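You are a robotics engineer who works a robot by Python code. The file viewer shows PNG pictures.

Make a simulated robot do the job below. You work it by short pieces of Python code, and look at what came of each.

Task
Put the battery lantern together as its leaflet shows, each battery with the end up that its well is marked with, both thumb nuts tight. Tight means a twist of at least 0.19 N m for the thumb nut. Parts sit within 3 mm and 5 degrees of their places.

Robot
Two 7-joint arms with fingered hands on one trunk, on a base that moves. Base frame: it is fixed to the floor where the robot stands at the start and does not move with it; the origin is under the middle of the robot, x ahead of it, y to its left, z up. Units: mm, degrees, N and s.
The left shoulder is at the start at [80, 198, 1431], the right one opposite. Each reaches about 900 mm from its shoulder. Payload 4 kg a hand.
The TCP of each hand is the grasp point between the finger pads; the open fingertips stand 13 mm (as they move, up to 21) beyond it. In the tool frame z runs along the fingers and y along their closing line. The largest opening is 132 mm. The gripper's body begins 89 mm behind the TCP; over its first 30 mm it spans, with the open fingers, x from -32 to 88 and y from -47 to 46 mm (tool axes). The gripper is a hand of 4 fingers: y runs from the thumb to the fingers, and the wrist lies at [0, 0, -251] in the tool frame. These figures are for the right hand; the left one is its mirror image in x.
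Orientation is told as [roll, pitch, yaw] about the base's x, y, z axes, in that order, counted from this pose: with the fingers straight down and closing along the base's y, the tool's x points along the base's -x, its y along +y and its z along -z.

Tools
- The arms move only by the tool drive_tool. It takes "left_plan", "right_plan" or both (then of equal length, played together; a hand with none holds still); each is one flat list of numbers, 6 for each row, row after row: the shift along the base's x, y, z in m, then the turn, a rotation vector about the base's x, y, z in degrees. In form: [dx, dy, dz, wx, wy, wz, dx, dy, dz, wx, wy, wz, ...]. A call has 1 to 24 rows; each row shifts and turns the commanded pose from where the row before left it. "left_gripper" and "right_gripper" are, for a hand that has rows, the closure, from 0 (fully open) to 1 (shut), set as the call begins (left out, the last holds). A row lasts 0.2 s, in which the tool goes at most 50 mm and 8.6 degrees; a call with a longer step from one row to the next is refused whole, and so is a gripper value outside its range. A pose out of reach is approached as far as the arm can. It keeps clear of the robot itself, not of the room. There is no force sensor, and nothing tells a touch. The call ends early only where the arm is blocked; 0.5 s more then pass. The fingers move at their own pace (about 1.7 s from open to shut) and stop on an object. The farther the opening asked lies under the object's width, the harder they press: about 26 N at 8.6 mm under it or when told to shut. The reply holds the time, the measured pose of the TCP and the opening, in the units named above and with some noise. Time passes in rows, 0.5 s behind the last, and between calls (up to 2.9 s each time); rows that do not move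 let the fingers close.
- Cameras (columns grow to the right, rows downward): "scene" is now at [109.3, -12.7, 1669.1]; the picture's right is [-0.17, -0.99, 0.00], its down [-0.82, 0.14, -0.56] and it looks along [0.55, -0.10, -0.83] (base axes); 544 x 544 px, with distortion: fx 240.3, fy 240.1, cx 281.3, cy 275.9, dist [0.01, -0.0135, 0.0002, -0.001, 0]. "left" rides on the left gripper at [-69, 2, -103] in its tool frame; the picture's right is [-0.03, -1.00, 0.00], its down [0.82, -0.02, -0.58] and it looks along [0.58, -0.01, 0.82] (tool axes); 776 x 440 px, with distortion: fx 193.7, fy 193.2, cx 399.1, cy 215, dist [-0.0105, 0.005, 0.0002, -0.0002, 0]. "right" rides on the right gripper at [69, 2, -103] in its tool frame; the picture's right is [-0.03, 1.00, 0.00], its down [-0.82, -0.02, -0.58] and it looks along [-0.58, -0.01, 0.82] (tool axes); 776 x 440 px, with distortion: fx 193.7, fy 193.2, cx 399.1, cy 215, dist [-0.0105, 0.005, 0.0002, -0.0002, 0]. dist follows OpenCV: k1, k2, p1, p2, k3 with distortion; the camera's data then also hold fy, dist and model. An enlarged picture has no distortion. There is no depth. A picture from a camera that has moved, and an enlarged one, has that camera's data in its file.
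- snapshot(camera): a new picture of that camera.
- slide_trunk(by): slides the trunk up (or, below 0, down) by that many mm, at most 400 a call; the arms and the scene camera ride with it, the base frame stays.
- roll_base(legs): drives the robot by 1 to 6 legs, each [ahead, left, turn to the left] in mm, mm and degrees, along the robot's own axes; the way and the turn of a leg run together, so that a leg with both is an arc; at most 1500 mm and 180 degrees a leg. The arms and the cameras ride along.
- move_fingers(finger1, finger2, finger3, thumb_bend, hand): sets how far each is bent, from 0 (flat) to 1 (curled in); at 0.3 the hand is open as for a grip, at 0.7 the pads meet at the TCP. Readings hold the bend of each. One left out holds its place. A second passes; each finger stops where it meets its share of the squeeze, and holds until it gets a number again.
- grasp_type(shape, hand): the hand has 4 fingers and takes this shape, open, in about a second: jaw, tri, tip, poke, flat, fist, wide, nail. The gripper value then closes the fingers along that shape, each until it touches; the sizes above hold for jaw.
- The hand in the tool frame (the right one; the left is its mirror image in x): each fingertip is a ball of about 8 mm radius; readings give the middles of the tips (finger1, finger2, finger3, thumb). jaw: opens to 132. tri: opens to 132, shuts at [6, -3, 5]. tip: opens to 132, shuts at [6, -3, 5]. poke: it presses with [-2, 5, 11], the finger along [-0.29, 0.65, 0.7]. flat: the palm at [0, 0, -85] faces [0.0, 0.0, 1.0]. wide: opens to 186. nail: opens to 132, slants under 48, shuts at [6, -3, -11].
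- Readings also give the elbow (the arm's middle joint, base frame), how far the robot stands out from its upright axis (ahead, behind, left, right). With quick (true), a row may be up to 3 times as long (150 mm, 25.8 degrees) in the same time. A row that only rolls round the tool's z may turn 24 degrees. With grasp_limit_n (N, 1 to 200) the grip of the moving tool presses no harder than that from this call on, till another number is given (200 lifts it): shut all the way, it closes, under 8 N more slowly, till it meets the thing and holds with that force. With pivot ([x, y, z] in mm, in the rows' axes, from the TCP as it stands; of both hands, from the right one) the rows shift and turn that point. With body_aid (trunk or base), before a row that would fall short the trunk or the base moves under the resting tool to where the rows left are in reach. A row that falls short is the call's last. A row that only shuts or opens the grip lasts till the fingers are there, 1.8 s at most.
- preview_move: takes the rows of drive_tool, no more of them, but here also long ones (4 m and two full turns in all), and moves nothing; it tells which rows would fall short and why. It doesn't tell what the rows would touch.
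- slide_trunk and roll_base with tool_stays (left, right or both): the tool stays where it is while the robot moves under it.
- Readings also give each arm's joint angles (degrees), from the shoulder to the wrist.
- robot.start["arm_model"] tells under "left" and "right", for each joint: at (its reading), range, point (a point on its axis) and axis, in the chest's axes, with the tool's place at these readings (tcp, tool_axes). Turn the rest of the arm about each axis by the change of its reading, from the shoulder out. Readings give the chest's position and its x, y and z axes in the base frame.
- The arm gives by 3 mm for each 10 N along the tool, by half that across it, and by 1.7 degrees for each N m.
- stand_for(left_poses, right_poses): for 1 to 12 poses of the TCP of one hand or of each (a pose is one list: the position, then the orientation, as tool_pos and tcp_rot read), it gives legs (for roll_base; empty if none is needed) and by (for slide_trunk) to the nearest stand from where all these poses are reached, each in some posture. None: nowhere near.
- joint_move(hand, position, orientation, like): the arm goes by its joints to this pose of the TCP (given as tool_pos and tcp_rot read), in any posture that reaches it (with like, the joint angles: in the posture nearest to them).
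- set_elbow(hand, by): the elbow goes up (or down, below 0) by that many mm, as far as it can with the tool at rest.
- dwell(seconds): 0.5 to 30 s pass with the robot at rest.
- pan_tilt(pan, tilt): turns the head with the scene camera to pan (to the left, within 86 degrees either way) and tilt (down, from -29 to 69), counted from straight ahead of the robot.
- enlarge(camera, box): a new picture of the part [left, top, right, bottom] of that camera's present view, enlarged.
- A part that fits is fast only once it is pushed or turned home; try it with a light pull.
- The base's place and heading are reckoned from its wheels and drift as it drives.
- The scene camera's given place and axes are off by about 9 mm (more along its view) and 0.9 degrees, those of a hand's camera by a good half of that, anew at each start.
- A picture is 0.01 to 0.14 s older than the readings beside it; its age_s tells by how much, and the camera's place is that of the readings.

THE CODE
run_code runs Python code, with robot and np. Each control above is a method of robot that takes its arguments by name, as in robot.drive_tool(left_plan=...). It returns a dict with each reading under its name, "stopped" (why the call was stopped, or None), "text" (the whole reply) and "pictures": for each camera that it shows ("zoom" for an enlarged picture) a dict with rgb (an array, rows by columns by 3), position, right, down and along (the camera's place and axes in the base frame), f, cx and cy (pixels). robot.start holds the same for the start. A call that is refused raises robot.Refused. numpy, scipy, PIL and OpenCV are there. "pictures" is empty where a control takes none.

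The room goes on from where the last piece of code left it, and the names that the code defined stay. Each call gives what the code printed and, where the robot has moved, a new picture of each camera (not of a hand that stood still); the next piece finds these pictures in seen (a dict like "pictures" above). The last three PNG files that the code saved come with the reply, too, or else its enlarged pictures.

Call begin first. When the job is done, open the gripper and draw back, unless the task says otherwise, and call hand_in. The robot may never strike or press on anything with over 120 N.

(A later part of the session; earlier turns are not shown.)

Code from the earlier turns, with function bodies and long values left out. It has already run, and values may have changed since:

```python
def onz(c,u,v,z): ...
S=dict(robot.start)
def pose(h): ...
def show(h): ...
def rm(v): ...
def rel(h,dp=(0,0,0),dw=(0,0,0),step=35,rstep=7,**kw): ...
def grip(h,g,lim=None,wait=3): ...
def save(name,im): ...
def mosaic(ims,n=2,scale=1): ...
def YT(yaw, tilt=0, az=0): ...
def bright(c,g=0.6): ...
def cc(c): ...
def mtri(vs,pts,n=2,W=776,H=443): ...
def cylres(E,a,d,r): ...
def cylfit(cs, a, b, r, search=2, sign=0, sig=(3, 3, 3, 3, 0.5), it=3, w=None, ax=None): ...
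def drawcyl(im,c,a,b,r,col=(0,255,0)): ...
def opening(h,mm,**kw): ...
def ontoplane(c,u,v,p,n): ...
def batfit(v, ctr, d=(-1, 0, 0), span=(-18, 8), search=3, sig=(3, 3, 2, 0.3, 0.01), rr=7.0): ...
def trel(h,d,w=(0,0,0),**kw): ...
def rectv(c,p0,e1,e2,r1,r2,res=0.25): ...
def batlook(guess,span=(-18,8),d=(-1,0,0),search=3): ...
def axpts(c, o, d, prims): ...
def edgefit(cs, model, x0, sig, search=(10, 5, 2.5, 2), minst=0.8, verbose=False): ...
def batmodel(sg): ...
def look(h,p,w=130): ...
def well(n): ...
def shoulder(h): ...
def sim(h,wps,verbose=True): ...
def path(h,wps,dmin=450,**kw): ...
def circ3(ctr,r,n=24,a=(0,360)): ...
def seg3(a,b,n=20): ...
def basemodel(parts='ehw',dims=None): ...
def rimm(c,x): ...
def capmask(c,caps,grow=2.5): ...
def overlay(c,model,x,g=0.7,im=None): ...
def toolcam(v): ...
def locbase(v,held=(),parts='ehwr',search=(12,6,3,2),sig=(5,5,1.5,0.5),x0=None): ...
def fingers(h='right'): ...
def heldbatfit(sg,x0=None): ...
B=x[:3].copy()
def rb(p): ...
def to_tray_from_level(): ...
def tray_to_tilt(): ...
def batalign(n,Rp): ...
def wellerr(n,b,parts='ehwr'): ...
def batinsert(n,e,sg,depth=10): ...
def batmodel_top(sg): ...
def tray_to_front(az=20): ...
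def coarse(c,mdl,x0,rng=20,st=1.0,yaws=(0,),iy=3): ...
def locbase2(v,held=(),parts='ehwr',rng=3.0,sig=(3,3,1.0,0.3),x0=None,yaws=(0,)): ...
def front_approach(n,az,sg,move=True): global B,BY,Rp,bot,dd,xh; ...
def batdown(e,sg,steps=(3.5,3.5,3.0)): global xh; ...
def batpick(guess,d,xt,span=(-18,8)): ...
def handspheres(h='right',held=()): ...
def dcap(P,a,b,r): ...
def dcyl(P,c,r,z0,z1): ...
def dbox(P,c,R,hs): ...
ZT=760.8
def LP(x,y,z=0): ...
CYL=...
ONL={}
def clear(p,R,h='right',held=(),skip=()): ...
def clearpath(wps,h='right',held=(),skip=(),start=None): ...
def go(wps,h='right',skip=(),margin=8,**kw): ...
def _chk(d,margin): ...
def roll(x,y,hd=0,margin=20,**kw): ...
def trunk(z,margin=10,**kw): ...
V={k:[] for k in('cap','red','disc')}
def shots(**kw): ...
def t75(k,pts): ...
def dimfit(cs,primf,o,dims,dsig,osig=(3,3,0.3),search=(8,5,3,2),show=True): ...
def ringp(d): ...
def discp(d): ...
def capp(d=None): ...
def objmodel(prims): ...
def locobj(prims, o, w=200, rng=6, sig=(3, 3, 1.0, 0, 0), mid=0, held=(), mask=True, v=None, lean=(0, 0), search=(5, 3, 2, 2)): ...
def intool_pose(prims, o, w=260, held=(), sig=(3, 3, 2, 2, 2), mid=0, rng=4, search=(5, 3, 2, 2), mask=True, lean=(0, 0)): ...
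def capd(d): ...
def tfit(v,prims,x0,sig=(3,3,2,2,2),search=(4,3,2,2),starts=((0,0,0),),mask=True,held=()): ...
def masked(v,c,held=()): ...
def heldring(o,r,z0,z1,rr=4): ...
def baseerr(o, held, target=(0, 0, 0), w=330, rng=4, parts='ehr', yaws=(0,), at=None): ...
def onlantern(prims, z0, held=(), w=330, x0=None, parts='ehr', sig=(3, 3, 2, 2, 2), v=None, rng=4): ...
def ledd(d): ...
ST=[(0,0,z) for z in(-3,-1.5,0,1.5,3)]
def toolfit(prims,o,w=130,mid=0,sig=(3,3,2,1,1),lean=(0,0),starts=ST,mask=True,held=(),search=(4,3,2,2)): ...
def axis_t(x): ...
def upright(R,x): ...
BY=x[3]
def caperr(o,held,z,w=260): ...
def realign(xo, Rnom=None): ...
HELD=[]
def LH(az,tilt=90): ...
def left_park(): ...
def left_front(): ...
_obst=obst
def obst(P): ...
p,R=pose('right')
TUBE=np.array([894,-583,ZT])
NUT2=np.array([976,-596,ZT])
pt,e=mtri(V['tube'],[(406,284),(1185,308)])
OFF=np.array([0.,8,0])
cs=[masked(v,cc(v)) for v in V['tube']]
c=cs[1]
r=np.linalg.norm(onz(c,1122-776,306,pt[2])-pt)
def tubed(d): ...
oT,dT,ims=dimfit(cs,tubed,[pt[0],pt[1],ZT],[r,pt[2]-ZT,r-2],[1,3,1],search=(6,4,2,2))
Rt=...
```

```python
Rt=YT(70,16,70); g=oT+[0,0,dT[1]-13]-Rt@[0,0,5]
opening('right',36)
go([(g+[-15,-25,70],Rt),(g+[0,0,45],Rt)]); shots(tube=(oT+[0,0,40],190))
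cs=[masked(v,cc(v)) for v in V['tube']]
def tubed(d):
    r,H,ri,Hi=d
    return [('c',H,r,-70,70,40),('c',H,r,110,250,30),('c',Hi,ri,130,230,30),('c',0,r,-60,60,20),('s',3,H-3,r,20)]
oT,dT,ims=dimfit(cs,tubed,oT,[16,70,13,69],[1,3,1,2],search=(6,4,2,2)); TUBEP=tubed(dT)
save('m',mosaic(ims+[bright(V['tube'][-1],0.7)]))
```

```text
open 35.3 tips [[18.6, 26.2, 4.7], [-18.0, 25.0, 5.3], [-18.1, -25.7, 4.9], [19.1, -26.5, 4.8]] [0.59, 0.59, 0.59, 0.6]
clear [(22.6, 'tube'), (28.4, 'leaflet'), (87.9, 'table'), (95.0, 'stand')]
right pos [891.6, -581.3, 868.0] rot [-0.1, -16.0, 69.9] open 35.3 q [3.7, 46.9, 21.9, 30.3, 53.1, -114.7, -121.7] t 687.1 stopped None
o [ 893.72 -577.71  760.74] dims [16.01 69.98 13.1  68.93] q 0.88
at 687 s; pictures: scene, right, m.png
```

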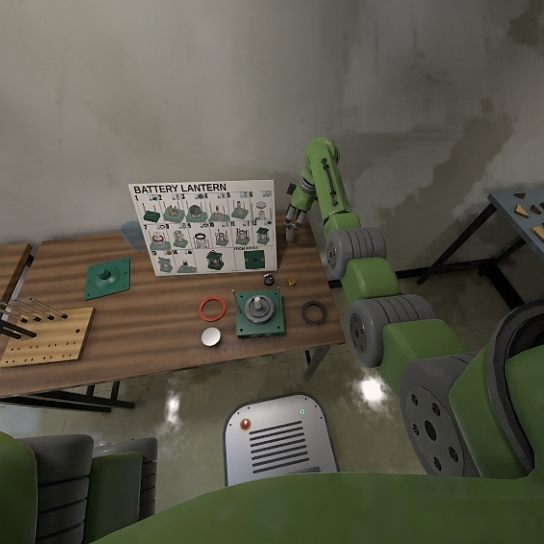

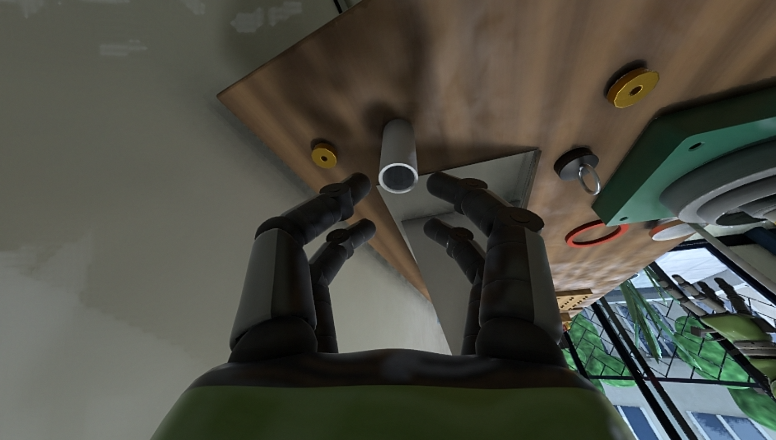

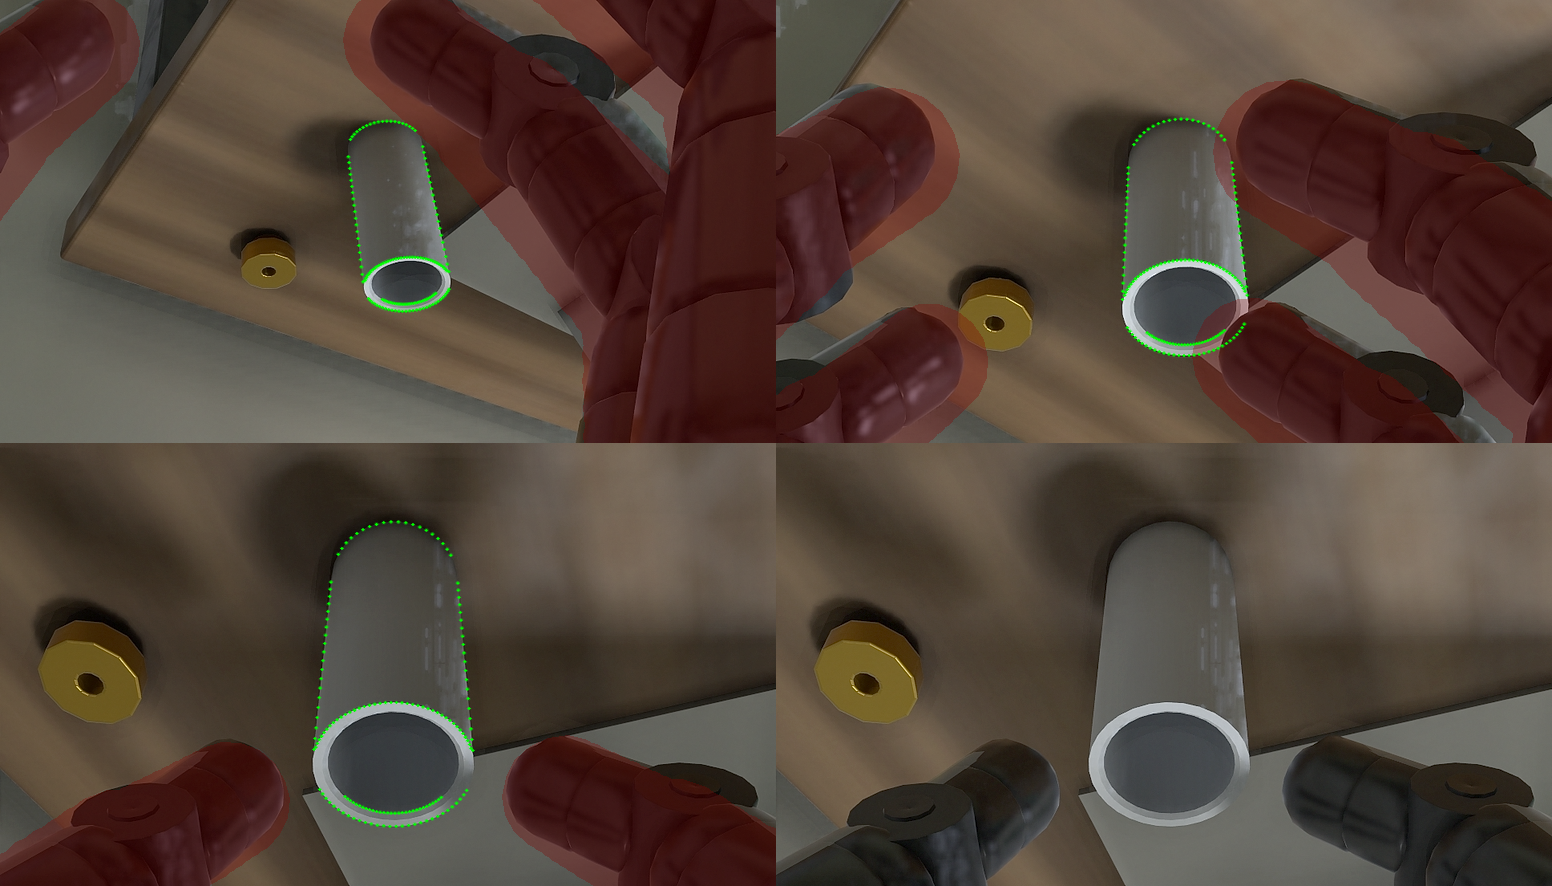

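```python
import inspect
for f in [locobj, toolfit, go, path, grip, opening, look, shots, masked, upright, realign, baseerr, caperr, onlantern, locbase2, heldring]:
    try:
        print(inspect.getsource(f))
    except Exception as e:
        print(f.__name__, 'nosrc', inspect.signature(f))
print(CYL, ONL, HELD, OFF, B, BY, oT, TUBEP if len(str(TUBEP))<600 else '')
show()
```

```text
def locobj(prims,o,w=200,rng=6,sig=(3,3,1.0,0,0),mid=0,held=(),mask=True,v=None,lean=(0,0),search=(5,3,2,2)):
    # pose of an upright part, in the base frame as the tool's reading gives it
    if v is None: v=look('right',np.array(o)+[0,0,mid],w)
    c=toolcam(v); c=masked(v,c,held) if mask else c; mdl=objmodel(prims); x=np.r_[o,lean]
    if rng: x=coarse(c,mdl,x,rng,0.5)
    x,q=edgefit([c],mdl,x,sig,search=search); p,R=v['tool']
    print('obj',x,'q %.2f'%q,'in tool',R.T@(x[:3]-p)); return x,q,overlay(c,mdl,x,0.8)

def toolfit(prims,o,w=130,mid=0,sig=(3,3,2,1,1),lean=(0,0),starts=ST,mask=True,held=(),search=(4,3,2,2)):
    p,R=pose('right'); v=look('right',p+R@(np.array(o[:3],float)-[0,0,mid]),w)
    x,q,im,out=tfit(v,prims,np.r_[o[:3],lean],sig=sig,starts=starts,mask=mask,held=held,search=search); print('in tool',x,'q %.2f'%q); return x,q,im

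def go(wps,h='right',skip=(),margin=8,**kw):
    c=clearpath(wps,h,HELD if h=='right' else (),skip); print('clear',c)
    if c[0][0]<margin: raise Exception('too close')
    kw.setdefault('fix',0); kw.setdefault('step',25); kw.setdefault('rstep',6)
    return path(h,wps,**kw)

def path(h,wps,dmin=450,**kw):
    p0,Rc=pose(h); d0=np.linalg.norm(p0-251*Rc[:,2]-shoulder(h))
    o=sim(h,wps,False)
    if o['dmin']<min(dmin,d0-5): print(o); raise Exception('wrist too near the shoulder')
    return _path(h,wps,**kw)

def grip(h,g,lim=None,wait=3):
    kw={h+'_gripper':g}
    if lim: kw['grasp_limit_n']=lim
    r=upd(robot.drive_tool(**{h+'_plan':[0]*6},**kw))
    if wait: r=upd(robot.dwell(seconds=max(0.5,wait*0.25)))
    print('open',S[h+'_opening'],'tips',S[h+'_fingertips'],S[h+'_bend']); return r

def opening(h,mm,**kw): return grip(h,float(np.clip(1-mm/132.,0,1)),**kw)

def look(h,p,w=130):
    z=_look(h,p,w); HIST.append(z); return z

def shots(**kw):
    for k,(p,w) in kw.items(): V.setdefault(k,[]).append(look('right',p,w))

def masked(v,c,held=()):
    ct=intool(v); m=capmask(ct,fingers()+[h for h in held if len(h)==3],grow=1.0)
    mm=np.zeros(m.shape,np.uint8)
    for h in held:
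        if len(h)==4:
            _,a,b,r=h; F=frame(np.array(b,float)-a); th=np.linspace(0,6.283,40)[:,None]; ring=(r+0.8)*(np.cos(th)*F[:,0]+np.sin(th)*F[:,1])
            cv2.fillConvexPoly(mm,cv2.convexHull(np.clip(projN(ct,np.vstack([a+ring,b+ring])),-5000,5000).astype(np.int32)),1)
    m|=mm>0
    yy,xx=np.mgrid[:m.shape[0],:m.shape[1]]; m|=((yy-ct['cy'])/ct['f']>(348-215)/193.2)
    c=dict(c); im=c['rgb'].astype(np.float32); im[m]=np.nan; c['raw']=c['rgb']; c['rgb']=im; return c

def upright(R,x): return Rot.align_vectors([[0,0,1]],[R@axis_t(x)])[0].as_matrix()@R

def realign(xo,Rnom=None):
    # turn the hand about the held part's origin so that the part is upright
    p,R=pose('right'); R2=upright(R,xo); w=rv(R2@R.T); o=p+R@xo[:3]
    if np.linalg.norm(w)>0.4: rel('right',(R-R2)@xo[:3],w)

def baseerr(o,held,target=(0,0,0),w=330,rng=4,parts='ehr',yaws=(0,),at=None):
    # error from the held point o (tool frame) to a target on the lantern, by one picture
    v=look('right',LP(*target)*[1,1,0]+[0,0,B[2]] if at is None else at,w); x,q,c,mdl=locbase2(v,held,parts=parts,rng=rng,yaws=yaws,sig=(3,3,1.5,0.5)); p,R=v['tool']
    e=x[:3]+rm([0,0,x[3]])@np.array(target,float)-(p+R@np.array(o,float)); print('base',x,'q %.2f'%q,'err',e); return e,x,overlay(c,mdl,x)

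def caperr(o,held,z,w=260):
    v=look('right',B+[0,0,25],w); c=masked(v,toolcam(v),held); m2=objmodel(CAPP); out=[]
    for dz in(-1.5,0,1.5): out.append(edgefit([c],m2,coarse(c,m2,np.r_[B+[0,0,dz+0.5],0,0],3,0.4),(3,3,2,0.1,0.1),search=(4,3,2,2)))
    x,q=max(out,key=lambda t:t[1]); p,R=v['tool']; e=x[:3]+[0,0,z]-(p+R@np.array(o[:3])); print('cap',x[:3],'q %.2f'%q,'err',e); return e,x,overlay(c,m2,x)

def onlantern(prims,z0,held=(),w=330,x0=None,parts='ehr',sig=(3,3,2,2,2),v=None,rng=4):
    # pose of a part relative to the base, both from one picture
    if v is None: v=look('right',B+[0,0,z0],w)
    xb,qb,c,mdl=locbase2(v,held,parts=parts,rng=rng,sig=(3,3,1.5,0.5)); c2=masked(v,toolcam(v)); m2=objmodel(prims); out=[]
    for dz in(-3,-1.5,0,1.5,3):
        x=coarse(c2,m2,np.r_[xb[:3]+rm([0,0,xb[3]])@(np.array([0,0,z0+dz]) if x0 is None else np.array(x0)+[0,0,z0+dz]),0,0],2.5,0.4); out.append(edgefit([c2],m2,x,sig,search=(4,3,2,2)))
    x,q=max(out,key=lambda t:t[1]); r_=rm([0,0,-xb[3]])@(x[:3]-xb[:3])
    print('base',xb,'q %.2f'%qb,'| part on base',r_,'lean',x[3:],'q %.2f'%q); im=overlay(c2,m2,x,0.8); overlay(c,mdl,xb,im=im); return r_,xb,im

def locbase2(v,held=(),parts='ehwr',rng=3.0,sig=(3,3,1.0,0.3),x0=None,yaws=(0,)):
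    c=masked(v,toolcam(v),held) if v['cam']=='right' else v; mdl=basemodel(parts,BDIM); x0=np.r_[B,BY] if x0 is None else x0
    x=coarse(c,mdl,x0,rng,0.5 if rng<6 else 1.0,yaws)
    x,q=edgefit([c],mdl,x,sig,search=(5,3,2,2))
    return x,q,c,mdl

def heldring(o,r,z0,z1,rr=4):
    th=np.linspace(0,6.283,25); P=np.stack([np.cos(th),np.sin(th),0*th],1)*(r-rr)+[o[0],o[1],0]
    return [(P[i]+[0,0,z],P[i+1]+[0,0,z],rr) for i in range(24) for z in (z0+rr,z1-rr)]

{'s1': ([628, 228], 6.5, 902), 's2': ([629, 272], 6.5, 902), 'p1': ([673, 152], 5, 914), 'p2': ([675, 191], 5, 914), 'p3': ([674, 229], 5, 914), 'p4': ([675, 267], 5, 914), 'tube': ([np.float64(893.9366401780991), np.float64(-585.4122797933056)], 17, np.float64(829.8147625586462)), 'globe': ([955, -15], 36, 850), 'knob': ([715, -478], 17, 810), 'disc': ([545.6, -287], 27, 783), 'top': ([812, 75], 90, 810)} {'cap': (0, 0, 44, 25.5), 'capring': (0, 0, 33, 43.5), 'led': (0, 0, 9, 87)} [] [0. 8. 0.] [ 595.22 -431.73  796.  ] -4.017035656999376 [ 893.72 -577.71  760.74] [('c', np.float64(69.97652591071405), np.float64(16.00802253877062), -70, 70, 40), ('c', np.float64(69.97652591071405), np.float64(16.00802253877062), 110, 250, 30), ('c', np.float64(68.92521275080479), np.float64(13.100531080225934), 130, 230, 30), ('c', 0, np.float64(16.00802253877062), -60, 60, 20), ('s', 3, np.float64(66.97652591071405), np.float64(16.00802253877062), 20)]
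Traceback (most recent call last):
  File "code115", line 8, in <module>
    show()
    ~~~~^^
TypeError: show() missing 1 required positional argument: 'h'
at 687 s; pictures: none, as the robot has not moved
```

```python
show('right')
x,q,im=locobj(TUBEP,oT,w=200,mid=40)
save(im,'a.png') if False else None
from PIL import Image
Image.fromarray(np.asarray(im).astype(np.uint8)).save('a.png')
```

```text
right pos [891.6, -581.3, 868.0] rot [-0.1, -16.0, 69.9] open 35.3 q [3.7, 46.9, 21.9, 30.3, 53.1, -114.7, -121.7] t 687.1 stopped None
obj [ 893.57 -579.68  760.57    0.      0.  ] q 1.00 in tool [ 27.5   -1.11 103.88]
at 687 s; pictures: a.png
```

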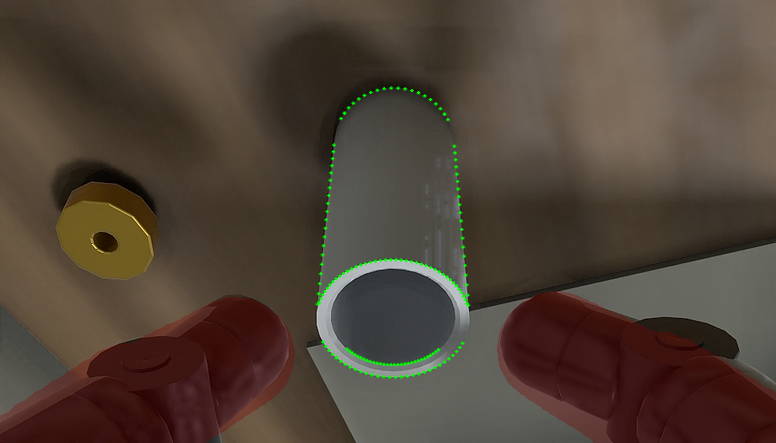

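```python
oT=x[:3].copy(); Rt=YT(70,16,70)
g=oT+[0,0,70-13]-Rt@[0,0,5]
print(g)
go([(g+[0,0,25],Rt),(g,Rt)],skip=['tube'],margin=4,step=15,fix=1)
x,q,im=locobj(TUBEP,oT,w=160,mid=40,rng=3); save('a',im)
p,R=pose('right'); print('axis point in tool',R.T@(x[:3]+[0,0,57]-p))
```

```text
[ 893.1  -580.97  822.38]
clear [(30.6, 'leaflet'), (43.7, 'table'), (55.3, 'stand'), (106.0, 'wall')]
right pos [893.5, -581.2, 822.6] rot [-0.1, -16.0, 69.9] open 35.3 q [3.8, 49.7, 13.8, 28.8, 48.4, -105.4, -128.3] t 689.1 stopped None
obj [ 893.76 -579.05  760.91    0.      0.  ] q 0.64 in tool [14.97  0.6  59.88]
axis point in tool [-0.74  0.5   5.09]
at 689 s; pictures: scene, right, a.png
```

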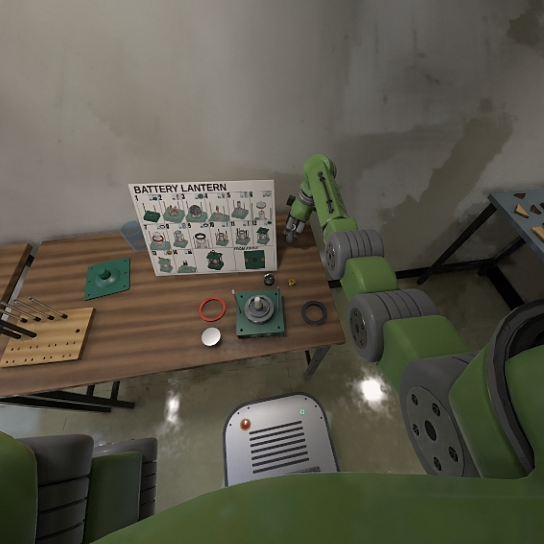

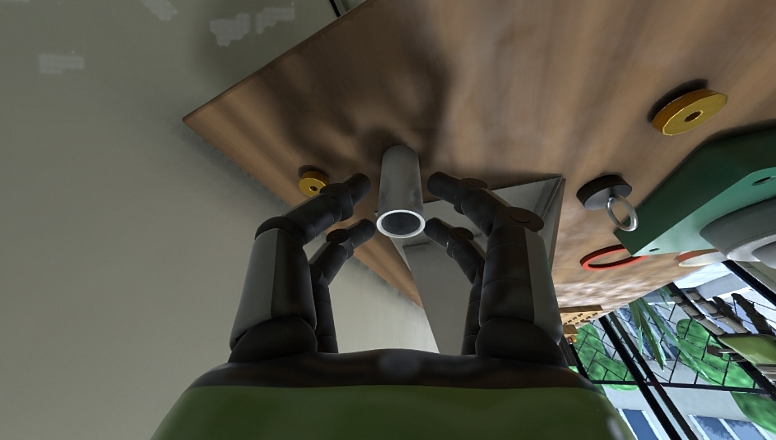

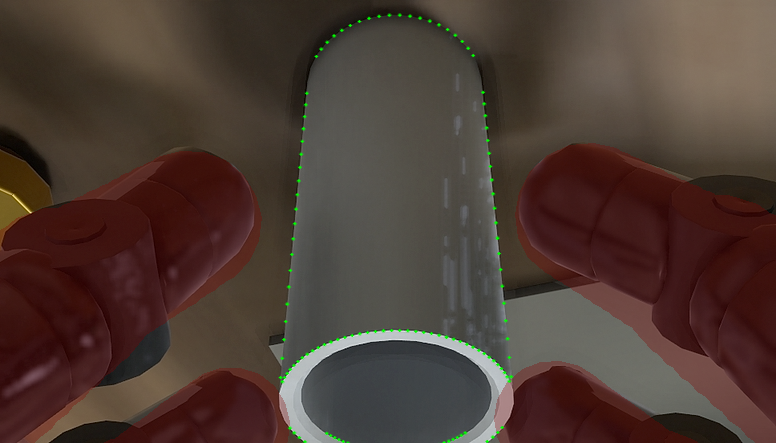

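```python
opening('right',22,lim=6)
grip('right',1.0,lim=6)
v=look('right',oT+[0,0,40],200); save('a',v['rgb'])
```

```text
open 19.9 tips [[18.0, 18.1, 4.5], [-18.8, 18.6, 5.0], [-18.8, -18.1, 5.2], [19.2, -18.9, 4.9]] [0.63, 0.64, 0.64, 0.64]
open 8.3 tips [[18.5, 12.9, 4.9], [-18.3, 13.3, 5.2], [-17.8, -11.8, 4.8], [18.6, -12.1, 5.1]] [0.67, 0.67, 0.68, 0.68]
at 693 s; pictures: scene, right, a.png
```

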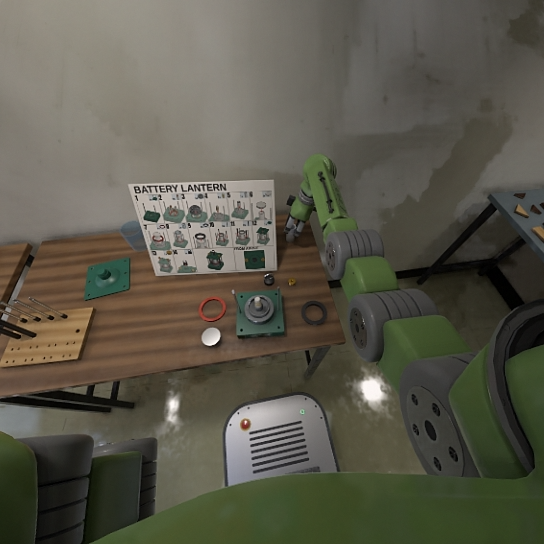

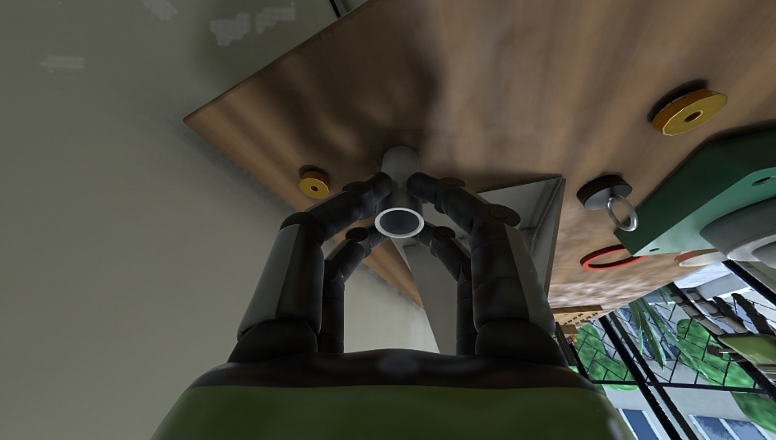

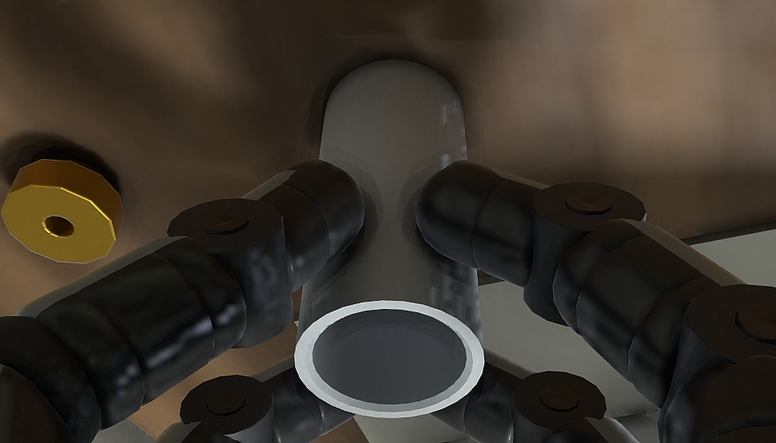

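```python
del CYL['tube']
rel('right',[0,0,20],step=8)
print(ST)
print(S['right_fingertips'])
v=look('right',oT+[0,0,60],200); save('a',v['rgb'])
```

```text
[(0, 0, -3), (0, 0, -1.5), (0, 0, 0), (0, 0, 1.5), (0, 0, 3)]
[[18.5, 12.9, 4.9], [-18.3, 13.3, 5.2], [-18.2, -10.3, 4.7], [18.8, -10.9, 4.5]]
at 694 s; pictures: scene, right, a.png
```

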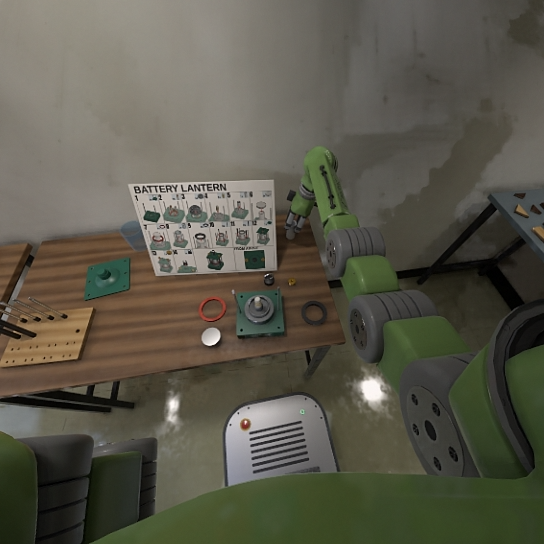

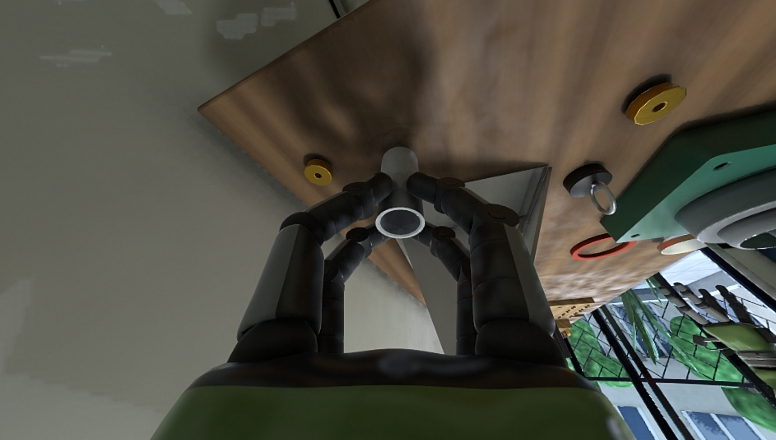

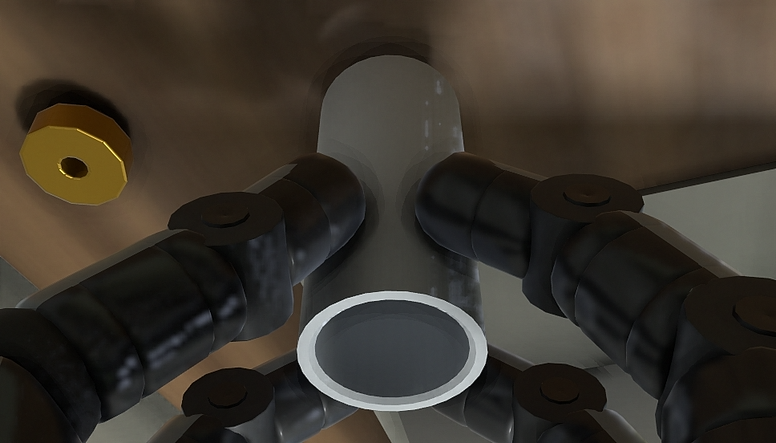

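```python
TUBEP2=[('c',70,16,-180,180,70),('c',70-0.9,13.1,-180,180,50),('c',0,16,-70,70,30),('s',3,67,16,30)]
xt,q,im=toolfit(TUBEP2,[15.5,1,60],w=160,mid=35,lean=(-16.4,0),sig=(3,3,2,4,4)); save('a',im)
a=axis_t(xt); HELD=[(xt[:3]+a*10,xt[:3]+a*60,16)]
p,R=pose('right'); print(R@a, p+R@xt[:3])
```

```text
in tool [ 16.63  -0.03  60.39 -16.73   0.14] q 0.30
[0.01 0.01 1.  ] [ 893.05 -581.76  778.66]
at 694 s; pictures: a.png
```

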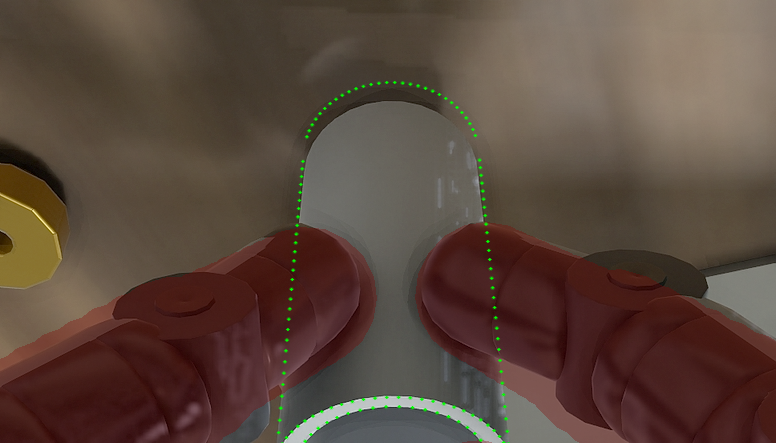

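```python
TUBEH=[('c',0,16,-180,180,70),('c',-0.9,13.1,-180,180,50),('c',-70,16,-65,65,30),('s',-67,-45,16,14),('s',-14,-3,16,6)]
def tubefit(x0,leans=(-16,-13,-10,-7,-4,0)):
    p,R=pose('right'); v=look('right',p+R@np.array([4,0,15.]),175); out=[]
    for l in leans:
        x,q,im,_=tfit(v,TUBEH,np.r_[x0[:3],l,0],sig=(3,3,2,4,4),mask=False); out.append((q,x,im)); print(x,round(q,2))
    q,x,im=max(out,key=lambda t:t[0]); return x,q,im
xt,q,im=tubefit([-3,0.3,-7]); save('a',im)
```

```text
[ -4.89  -0.05  -6.62 -15.3    0.1 ] 0.6
[ -2.38   0.15  -8.66 -13.16   0.27] 0.94
[ -2.38   0.15  -8.66 -13.16   0.27] 0.94
[-1.21  0.08 -8.92 -9.3  -0.19] 0.54
[-4.64 -0.05 -7.34 -4.69 -0.17] 0.32
[-3.75  0.16 -7.12 -0.58  0.12] 0.34
at 694 s; pictures: a.png
```

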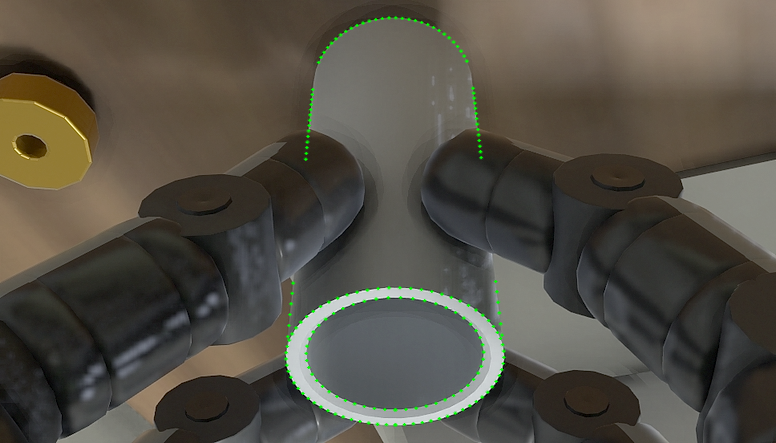

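```python
def tubeheld(xt):
    a=axis_t(xt); return [(xt[:3]-a*12,xt[:3]-a*58,16.5)]
HELD=tubeheld(xt)
p,R=pose('right'); R2=upright(R,xt)
go([(p+[-8,-25,25],R2),([810,-640,940],R2)])
trunk(1330)
```

```text
clear [(20.0, 'table'), (39.0, 'leaflet'), (51.9, 'stand'), (111.1, 'wall')]
right pos [809.3, -640.0, 939.0] rot [0.1, -12.8, 70.2] open 8.5 q [9.1, 21.4, 59.0, 34.4, 71.1, -144.8, -104.2] t 696.5 stopped None
chest [182.7, -434.7, 1324.6] None
at 698 s; pictures: scene, right, left
```

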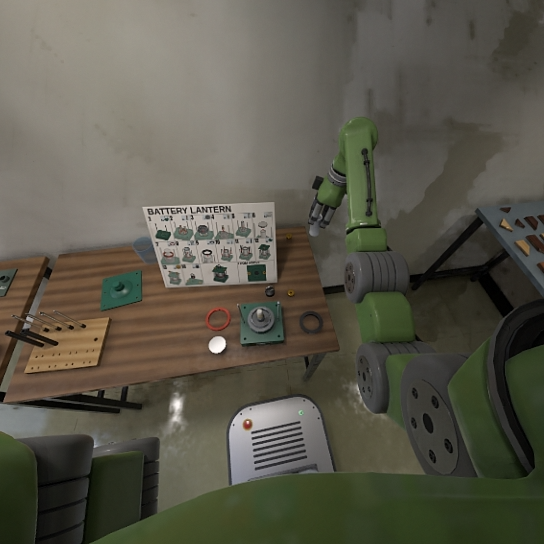

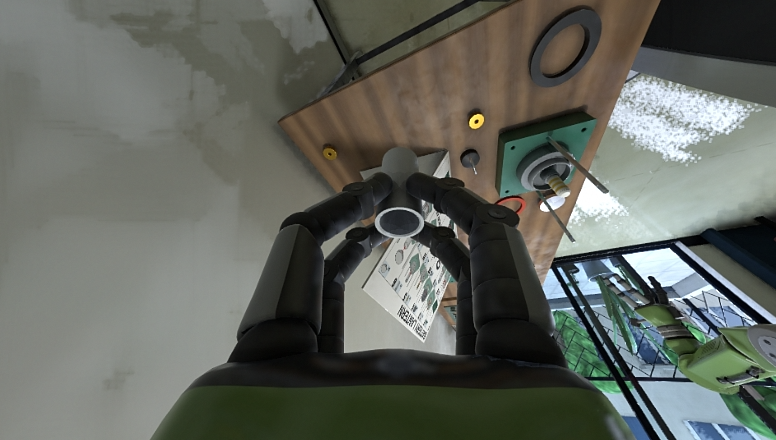

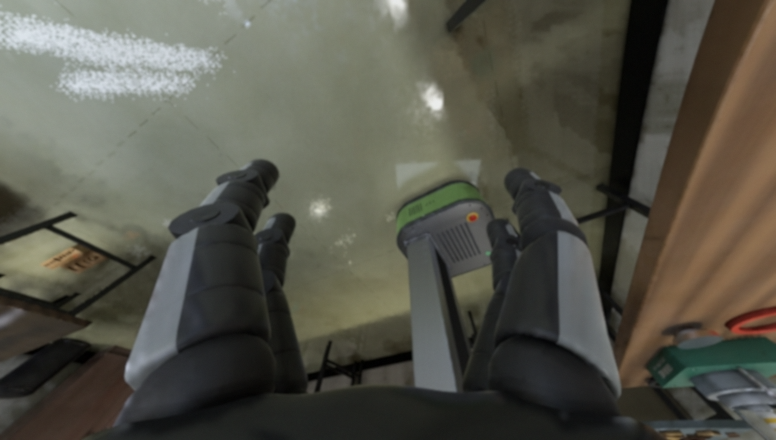

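```python
p,R=pose('right'); R2=upright(R,xt)
wps=[([790,-660,1030],rm([0,0,-60])@R2),([780,-680,1040],rm([0,0,-120])@R2),([770,-690,1045],rm([0,0,-174])@R2)]
print(sim('right',wps,False))
go(wps,rstep=8)
roll(50,-130)
show('right')
```

```text
{'dmin': 466, 'dmax': 518, 'J2min': 2, 'J6min': 133, 'J7': (-97, 63), 'err': np.float64(0.0)}
clear [(118.4, 'leaflet'), (194.8, 'wall'), (202.9, 'table'), (229.7, 'knob')]
right pos [770.8, -690.6, 1044.8] rot [-0.4, -13.1, -103.7] open 8.5 q [3.0, 19.5, 80.5, 9.0, 44.5, -145.4, 66.2] t 705.0 stopped None
robot [49.7, -127.8, -0.2] [48.0, -123.6, 1318.8] None
right pos [626.2, -404.4, 1045.9] rot [-0.2, -13.2, -105.7] open 8.7 q [3.0, 19.4, 80.6, 9.1, 44.5, -145.4, 66.1] t 707.9 stopped None
at 708 s; pictures: scene, right, left
```

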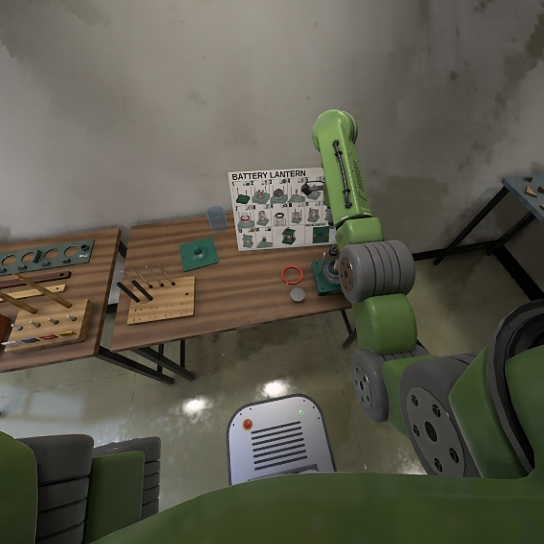

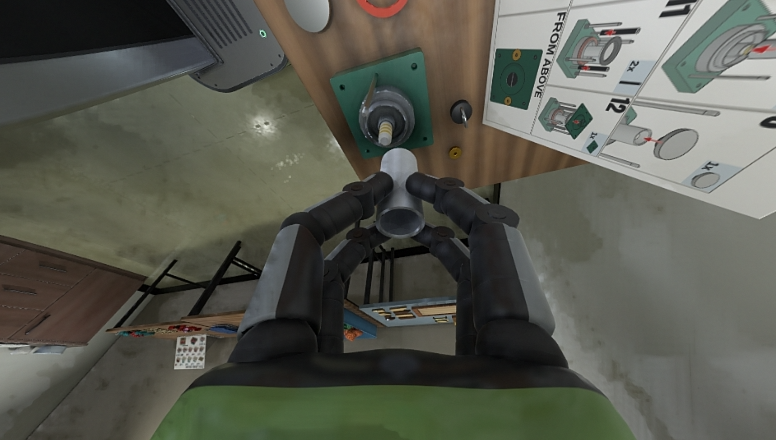

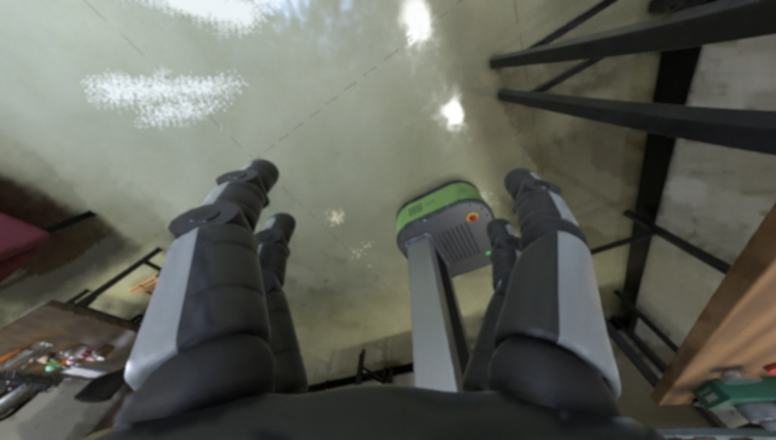

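```python
xt,q,im=tubefit(xt,leans=(-13,-11,-9)); save('a',im)
a=axis_t(xt); HC=[('cyl',xt[:3],xt[:3]-70*a,16)]
v=look('right',B+[0,0,30],330); x,q,c,mdl=locbase2(v,HC,parts='ehr',rng=14,yaws=(-1.5,0,1.5),sig=(3,3,1.5,0.5)); print(x,q); save('b',overlay(c,mdl,x))
```

```text
[ -1.86   0.14  -8.94 -11.49   0.79] 0.92
[ -1.86   0.14  -8.94 -11.49   0.79] 0.92
[-0.22 -0.9  -8.67 -9.77 -0.17] 0.58
[ 595.53 -430.87  795.77   -3.65] 0.6628787878787878
at 708 s; pictures: a.png, b.png
```

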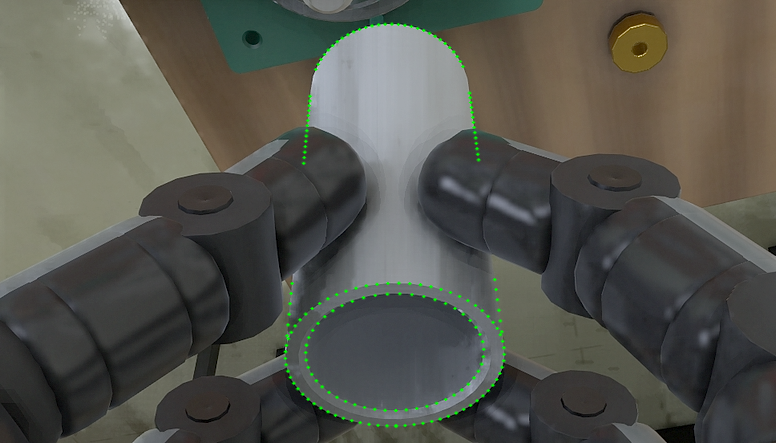

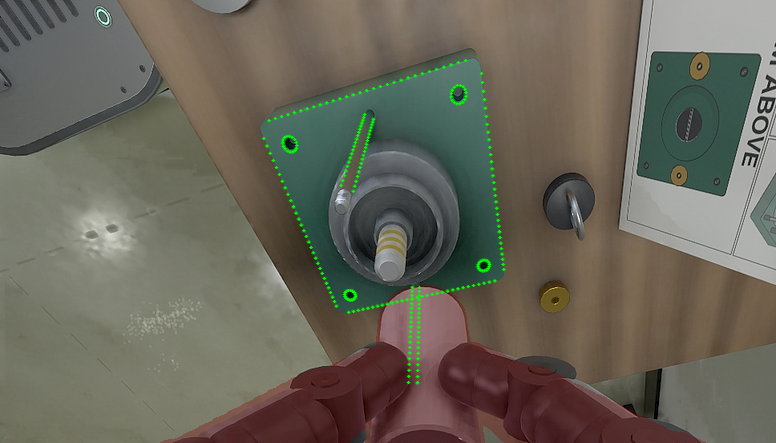

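```python
B=x[:3].copy(); B[2]=796; BY=x[3]; OFF=np.array([0,8.,0])
def tubebot(xt): return xt[:3]-70*axis_t(xt)
HELD=tubeheld(xt)
p,R=pose('right'); R2=rm([0,0,-10])@upright(R,xt); ob=tubebot(xt)
go([(LP(0,0,175)-R2@ob,R2),(LP(0,0,100)-R2@ob,R2)],fix=1)
xt,q,im=tubefit(xt,leans=(xt[3],xt[3]+2)); save('a',im); ob=tubebot(xt); HC=[('cyl',xt[:3],ob,16)]
e,x,im=baseerr(ob,HC,target=(0,0,100)); save('b',im)
```

```text
clear [(8.5, 'led'), (28.9, 'rod+1'), (29.9, 'rod-1'), (52.0, 'capring')]
right pos [594.4, -428.0, 957.5] rot [0.6, -11.4, -116.0] open 8.8 q [7.1, 4.3, 78.6, 20.2, 38.4, -134.1, 65.7] t 710.4 stopped None
[ -1.7    0.22  -9.02 -11.06   0.93] 0.93
[ -1.71   0.22  -9.02 -11.06   0.92] 0.92
base [ 594.76 -427.86  795.72   -3.76] q 0.64 err [ 0.81  0.45 -0.97]
at 710 s; pictures: scene, right, a.png, b.png
```

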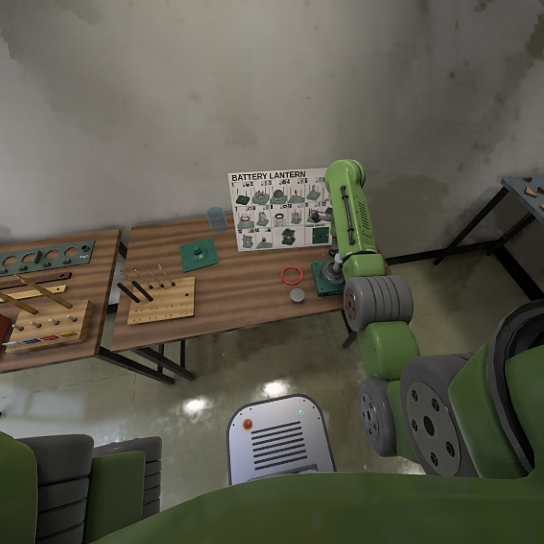

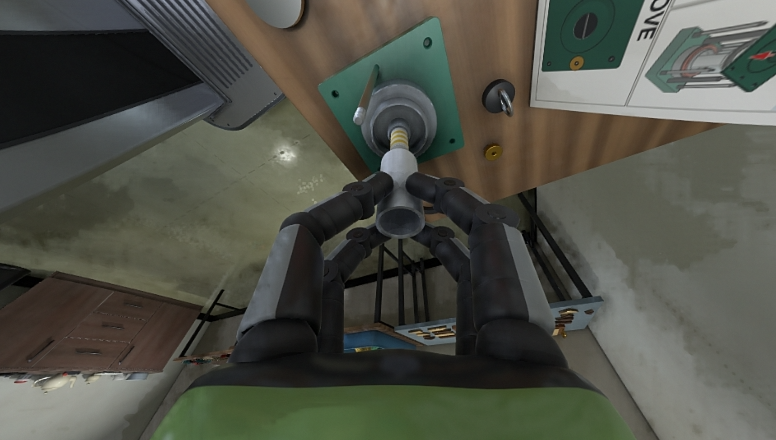

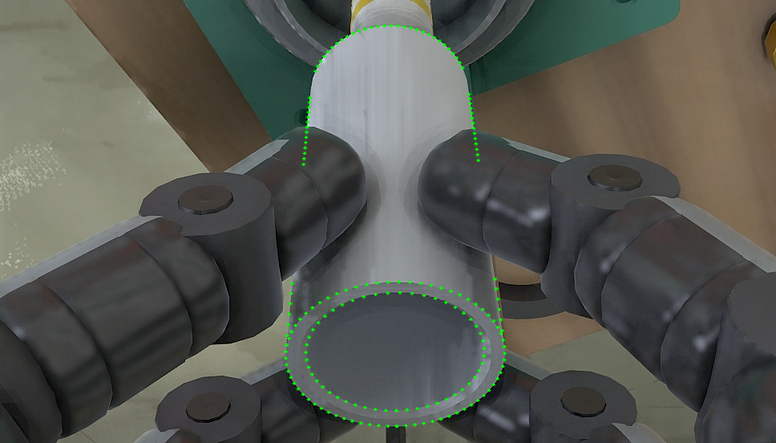

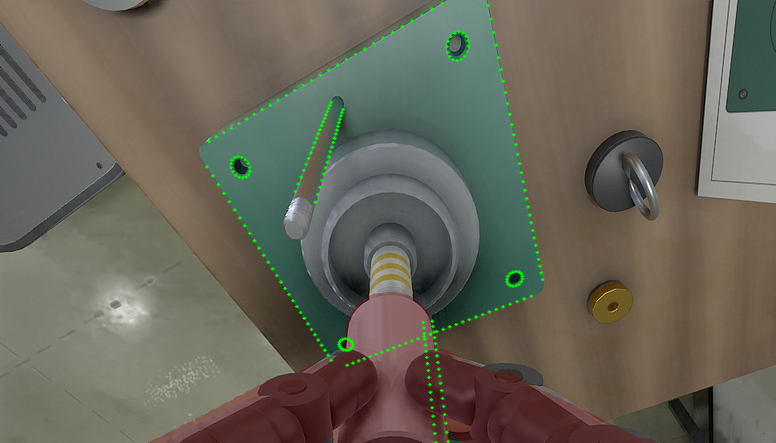

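```python
B[:2]=x[:2]
rel('right',[e[0],e[1],0])
rel('right',[0,0,-50+e[2]],step=12)
xt,q,im=tubefit(xt,leans=(xt[3],xt[3]+1)); save('a',im); ob=tubebot(xt); HC=[('cyl',xt[:3],ob,16)]
p,R=pose('right'); print('axis',R@axis_t(xt))
e,x,im=baseerr(ob,HC,target=(0,0,50),w=300); save('b',im)
e2,x2,im=caperr(ob,HC,50,w=200); save('c',im)
```

```text
[ -1.65   0.22  -9.03 -10.9    0.96] 0.91
[ -1.65   0.22  -9.04 -10.9    0.97] 0.91
axis [0.   0.01 1.  ]
base [ 595.47 -430.    794.76   -3.7 ] q 0.51 err [ 0.54 -0.61 -0.03]
cap [ 595.59 -429.98  795.52] q 0.56 err [ 0.66 -0.59  0.73]
at 713 s; pictures: scene, right, a.png, b.png, c.png
```

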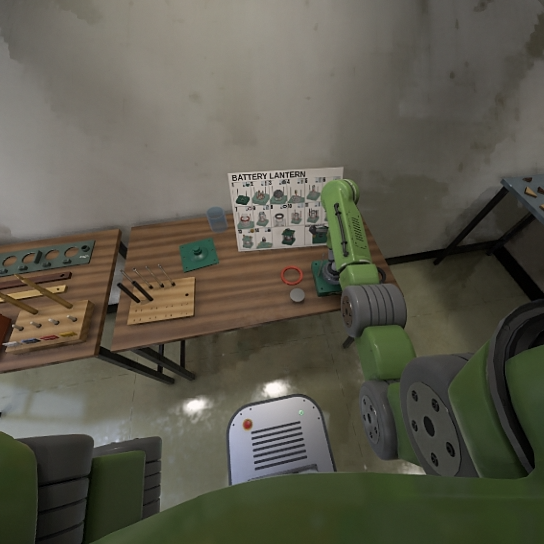

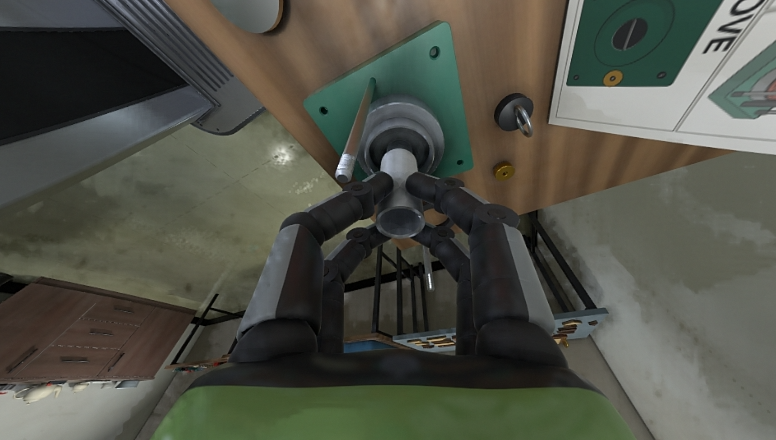

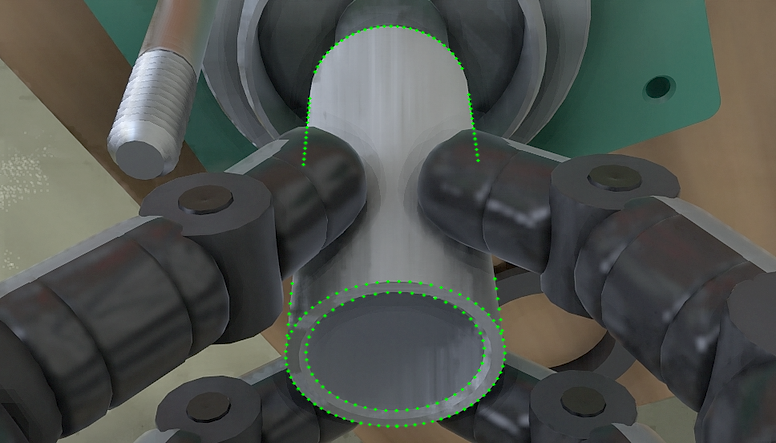

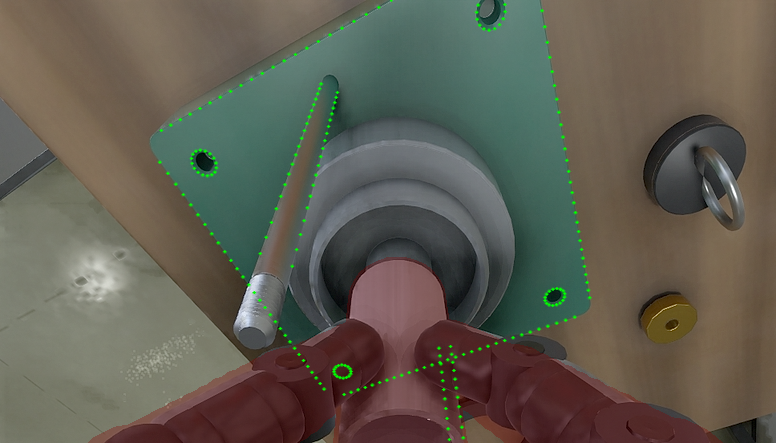

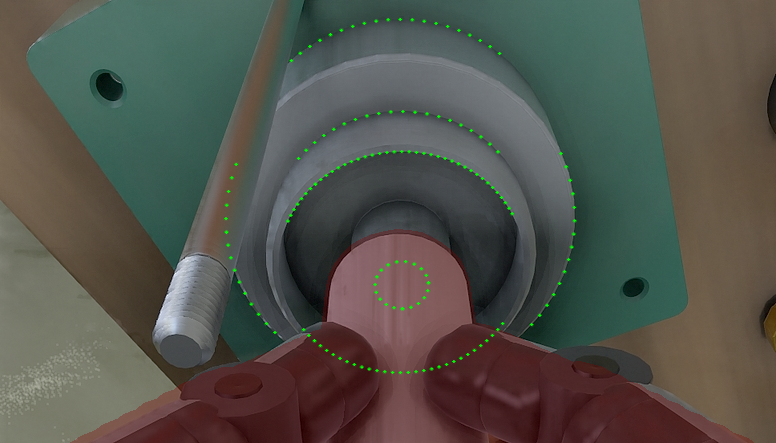

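```python
rel('right',[0.6,-0.6,0])
rel('right',[0,0,-14],step=4)
xt,q,im=tubefit(xt,leans=(xt[3],)); ob=tubebot(xt); HC=[('cyl',xt[:3],ob,16)]
e,x,im=baseerr(ob,HC,target=(0,0,25.3),w=300); save('b',im)
print(clear(*pose('right'),held=[]))
```

```text
[ -1.64   0.2   -9.04 -10.83   0.94] 0.92
base [ 596.02 -430.79  795.15   -3.68] q 0.51 err [ -0.19   0.21 -11.45]
[(0.2, 'led'), (21.3, 'rod+1'), (23.3, 'rod-1'), (36.5, 'capring'), (54.5, 'cap'), (80.0, 'base'), (112.3, 'knob'), (115.2, 'table'), (143.7, 'disc'), (170.8, 'leaflet'), (183.2, 'stand'), (386.6, 'top'), (396.6, 'wall'), (424.0, 'globe'), (453.2, 'tray'), (479.1, 'p1'), (517.7, 'p2'), (553.4, 's1'), (555.2, 'p3'), (592.8, 'p4'), (596.9, 's2'), (761.1, 'ltable'), (794.9, 'lstuff')]
at 714 s; pictures: scene, right, b.png
```

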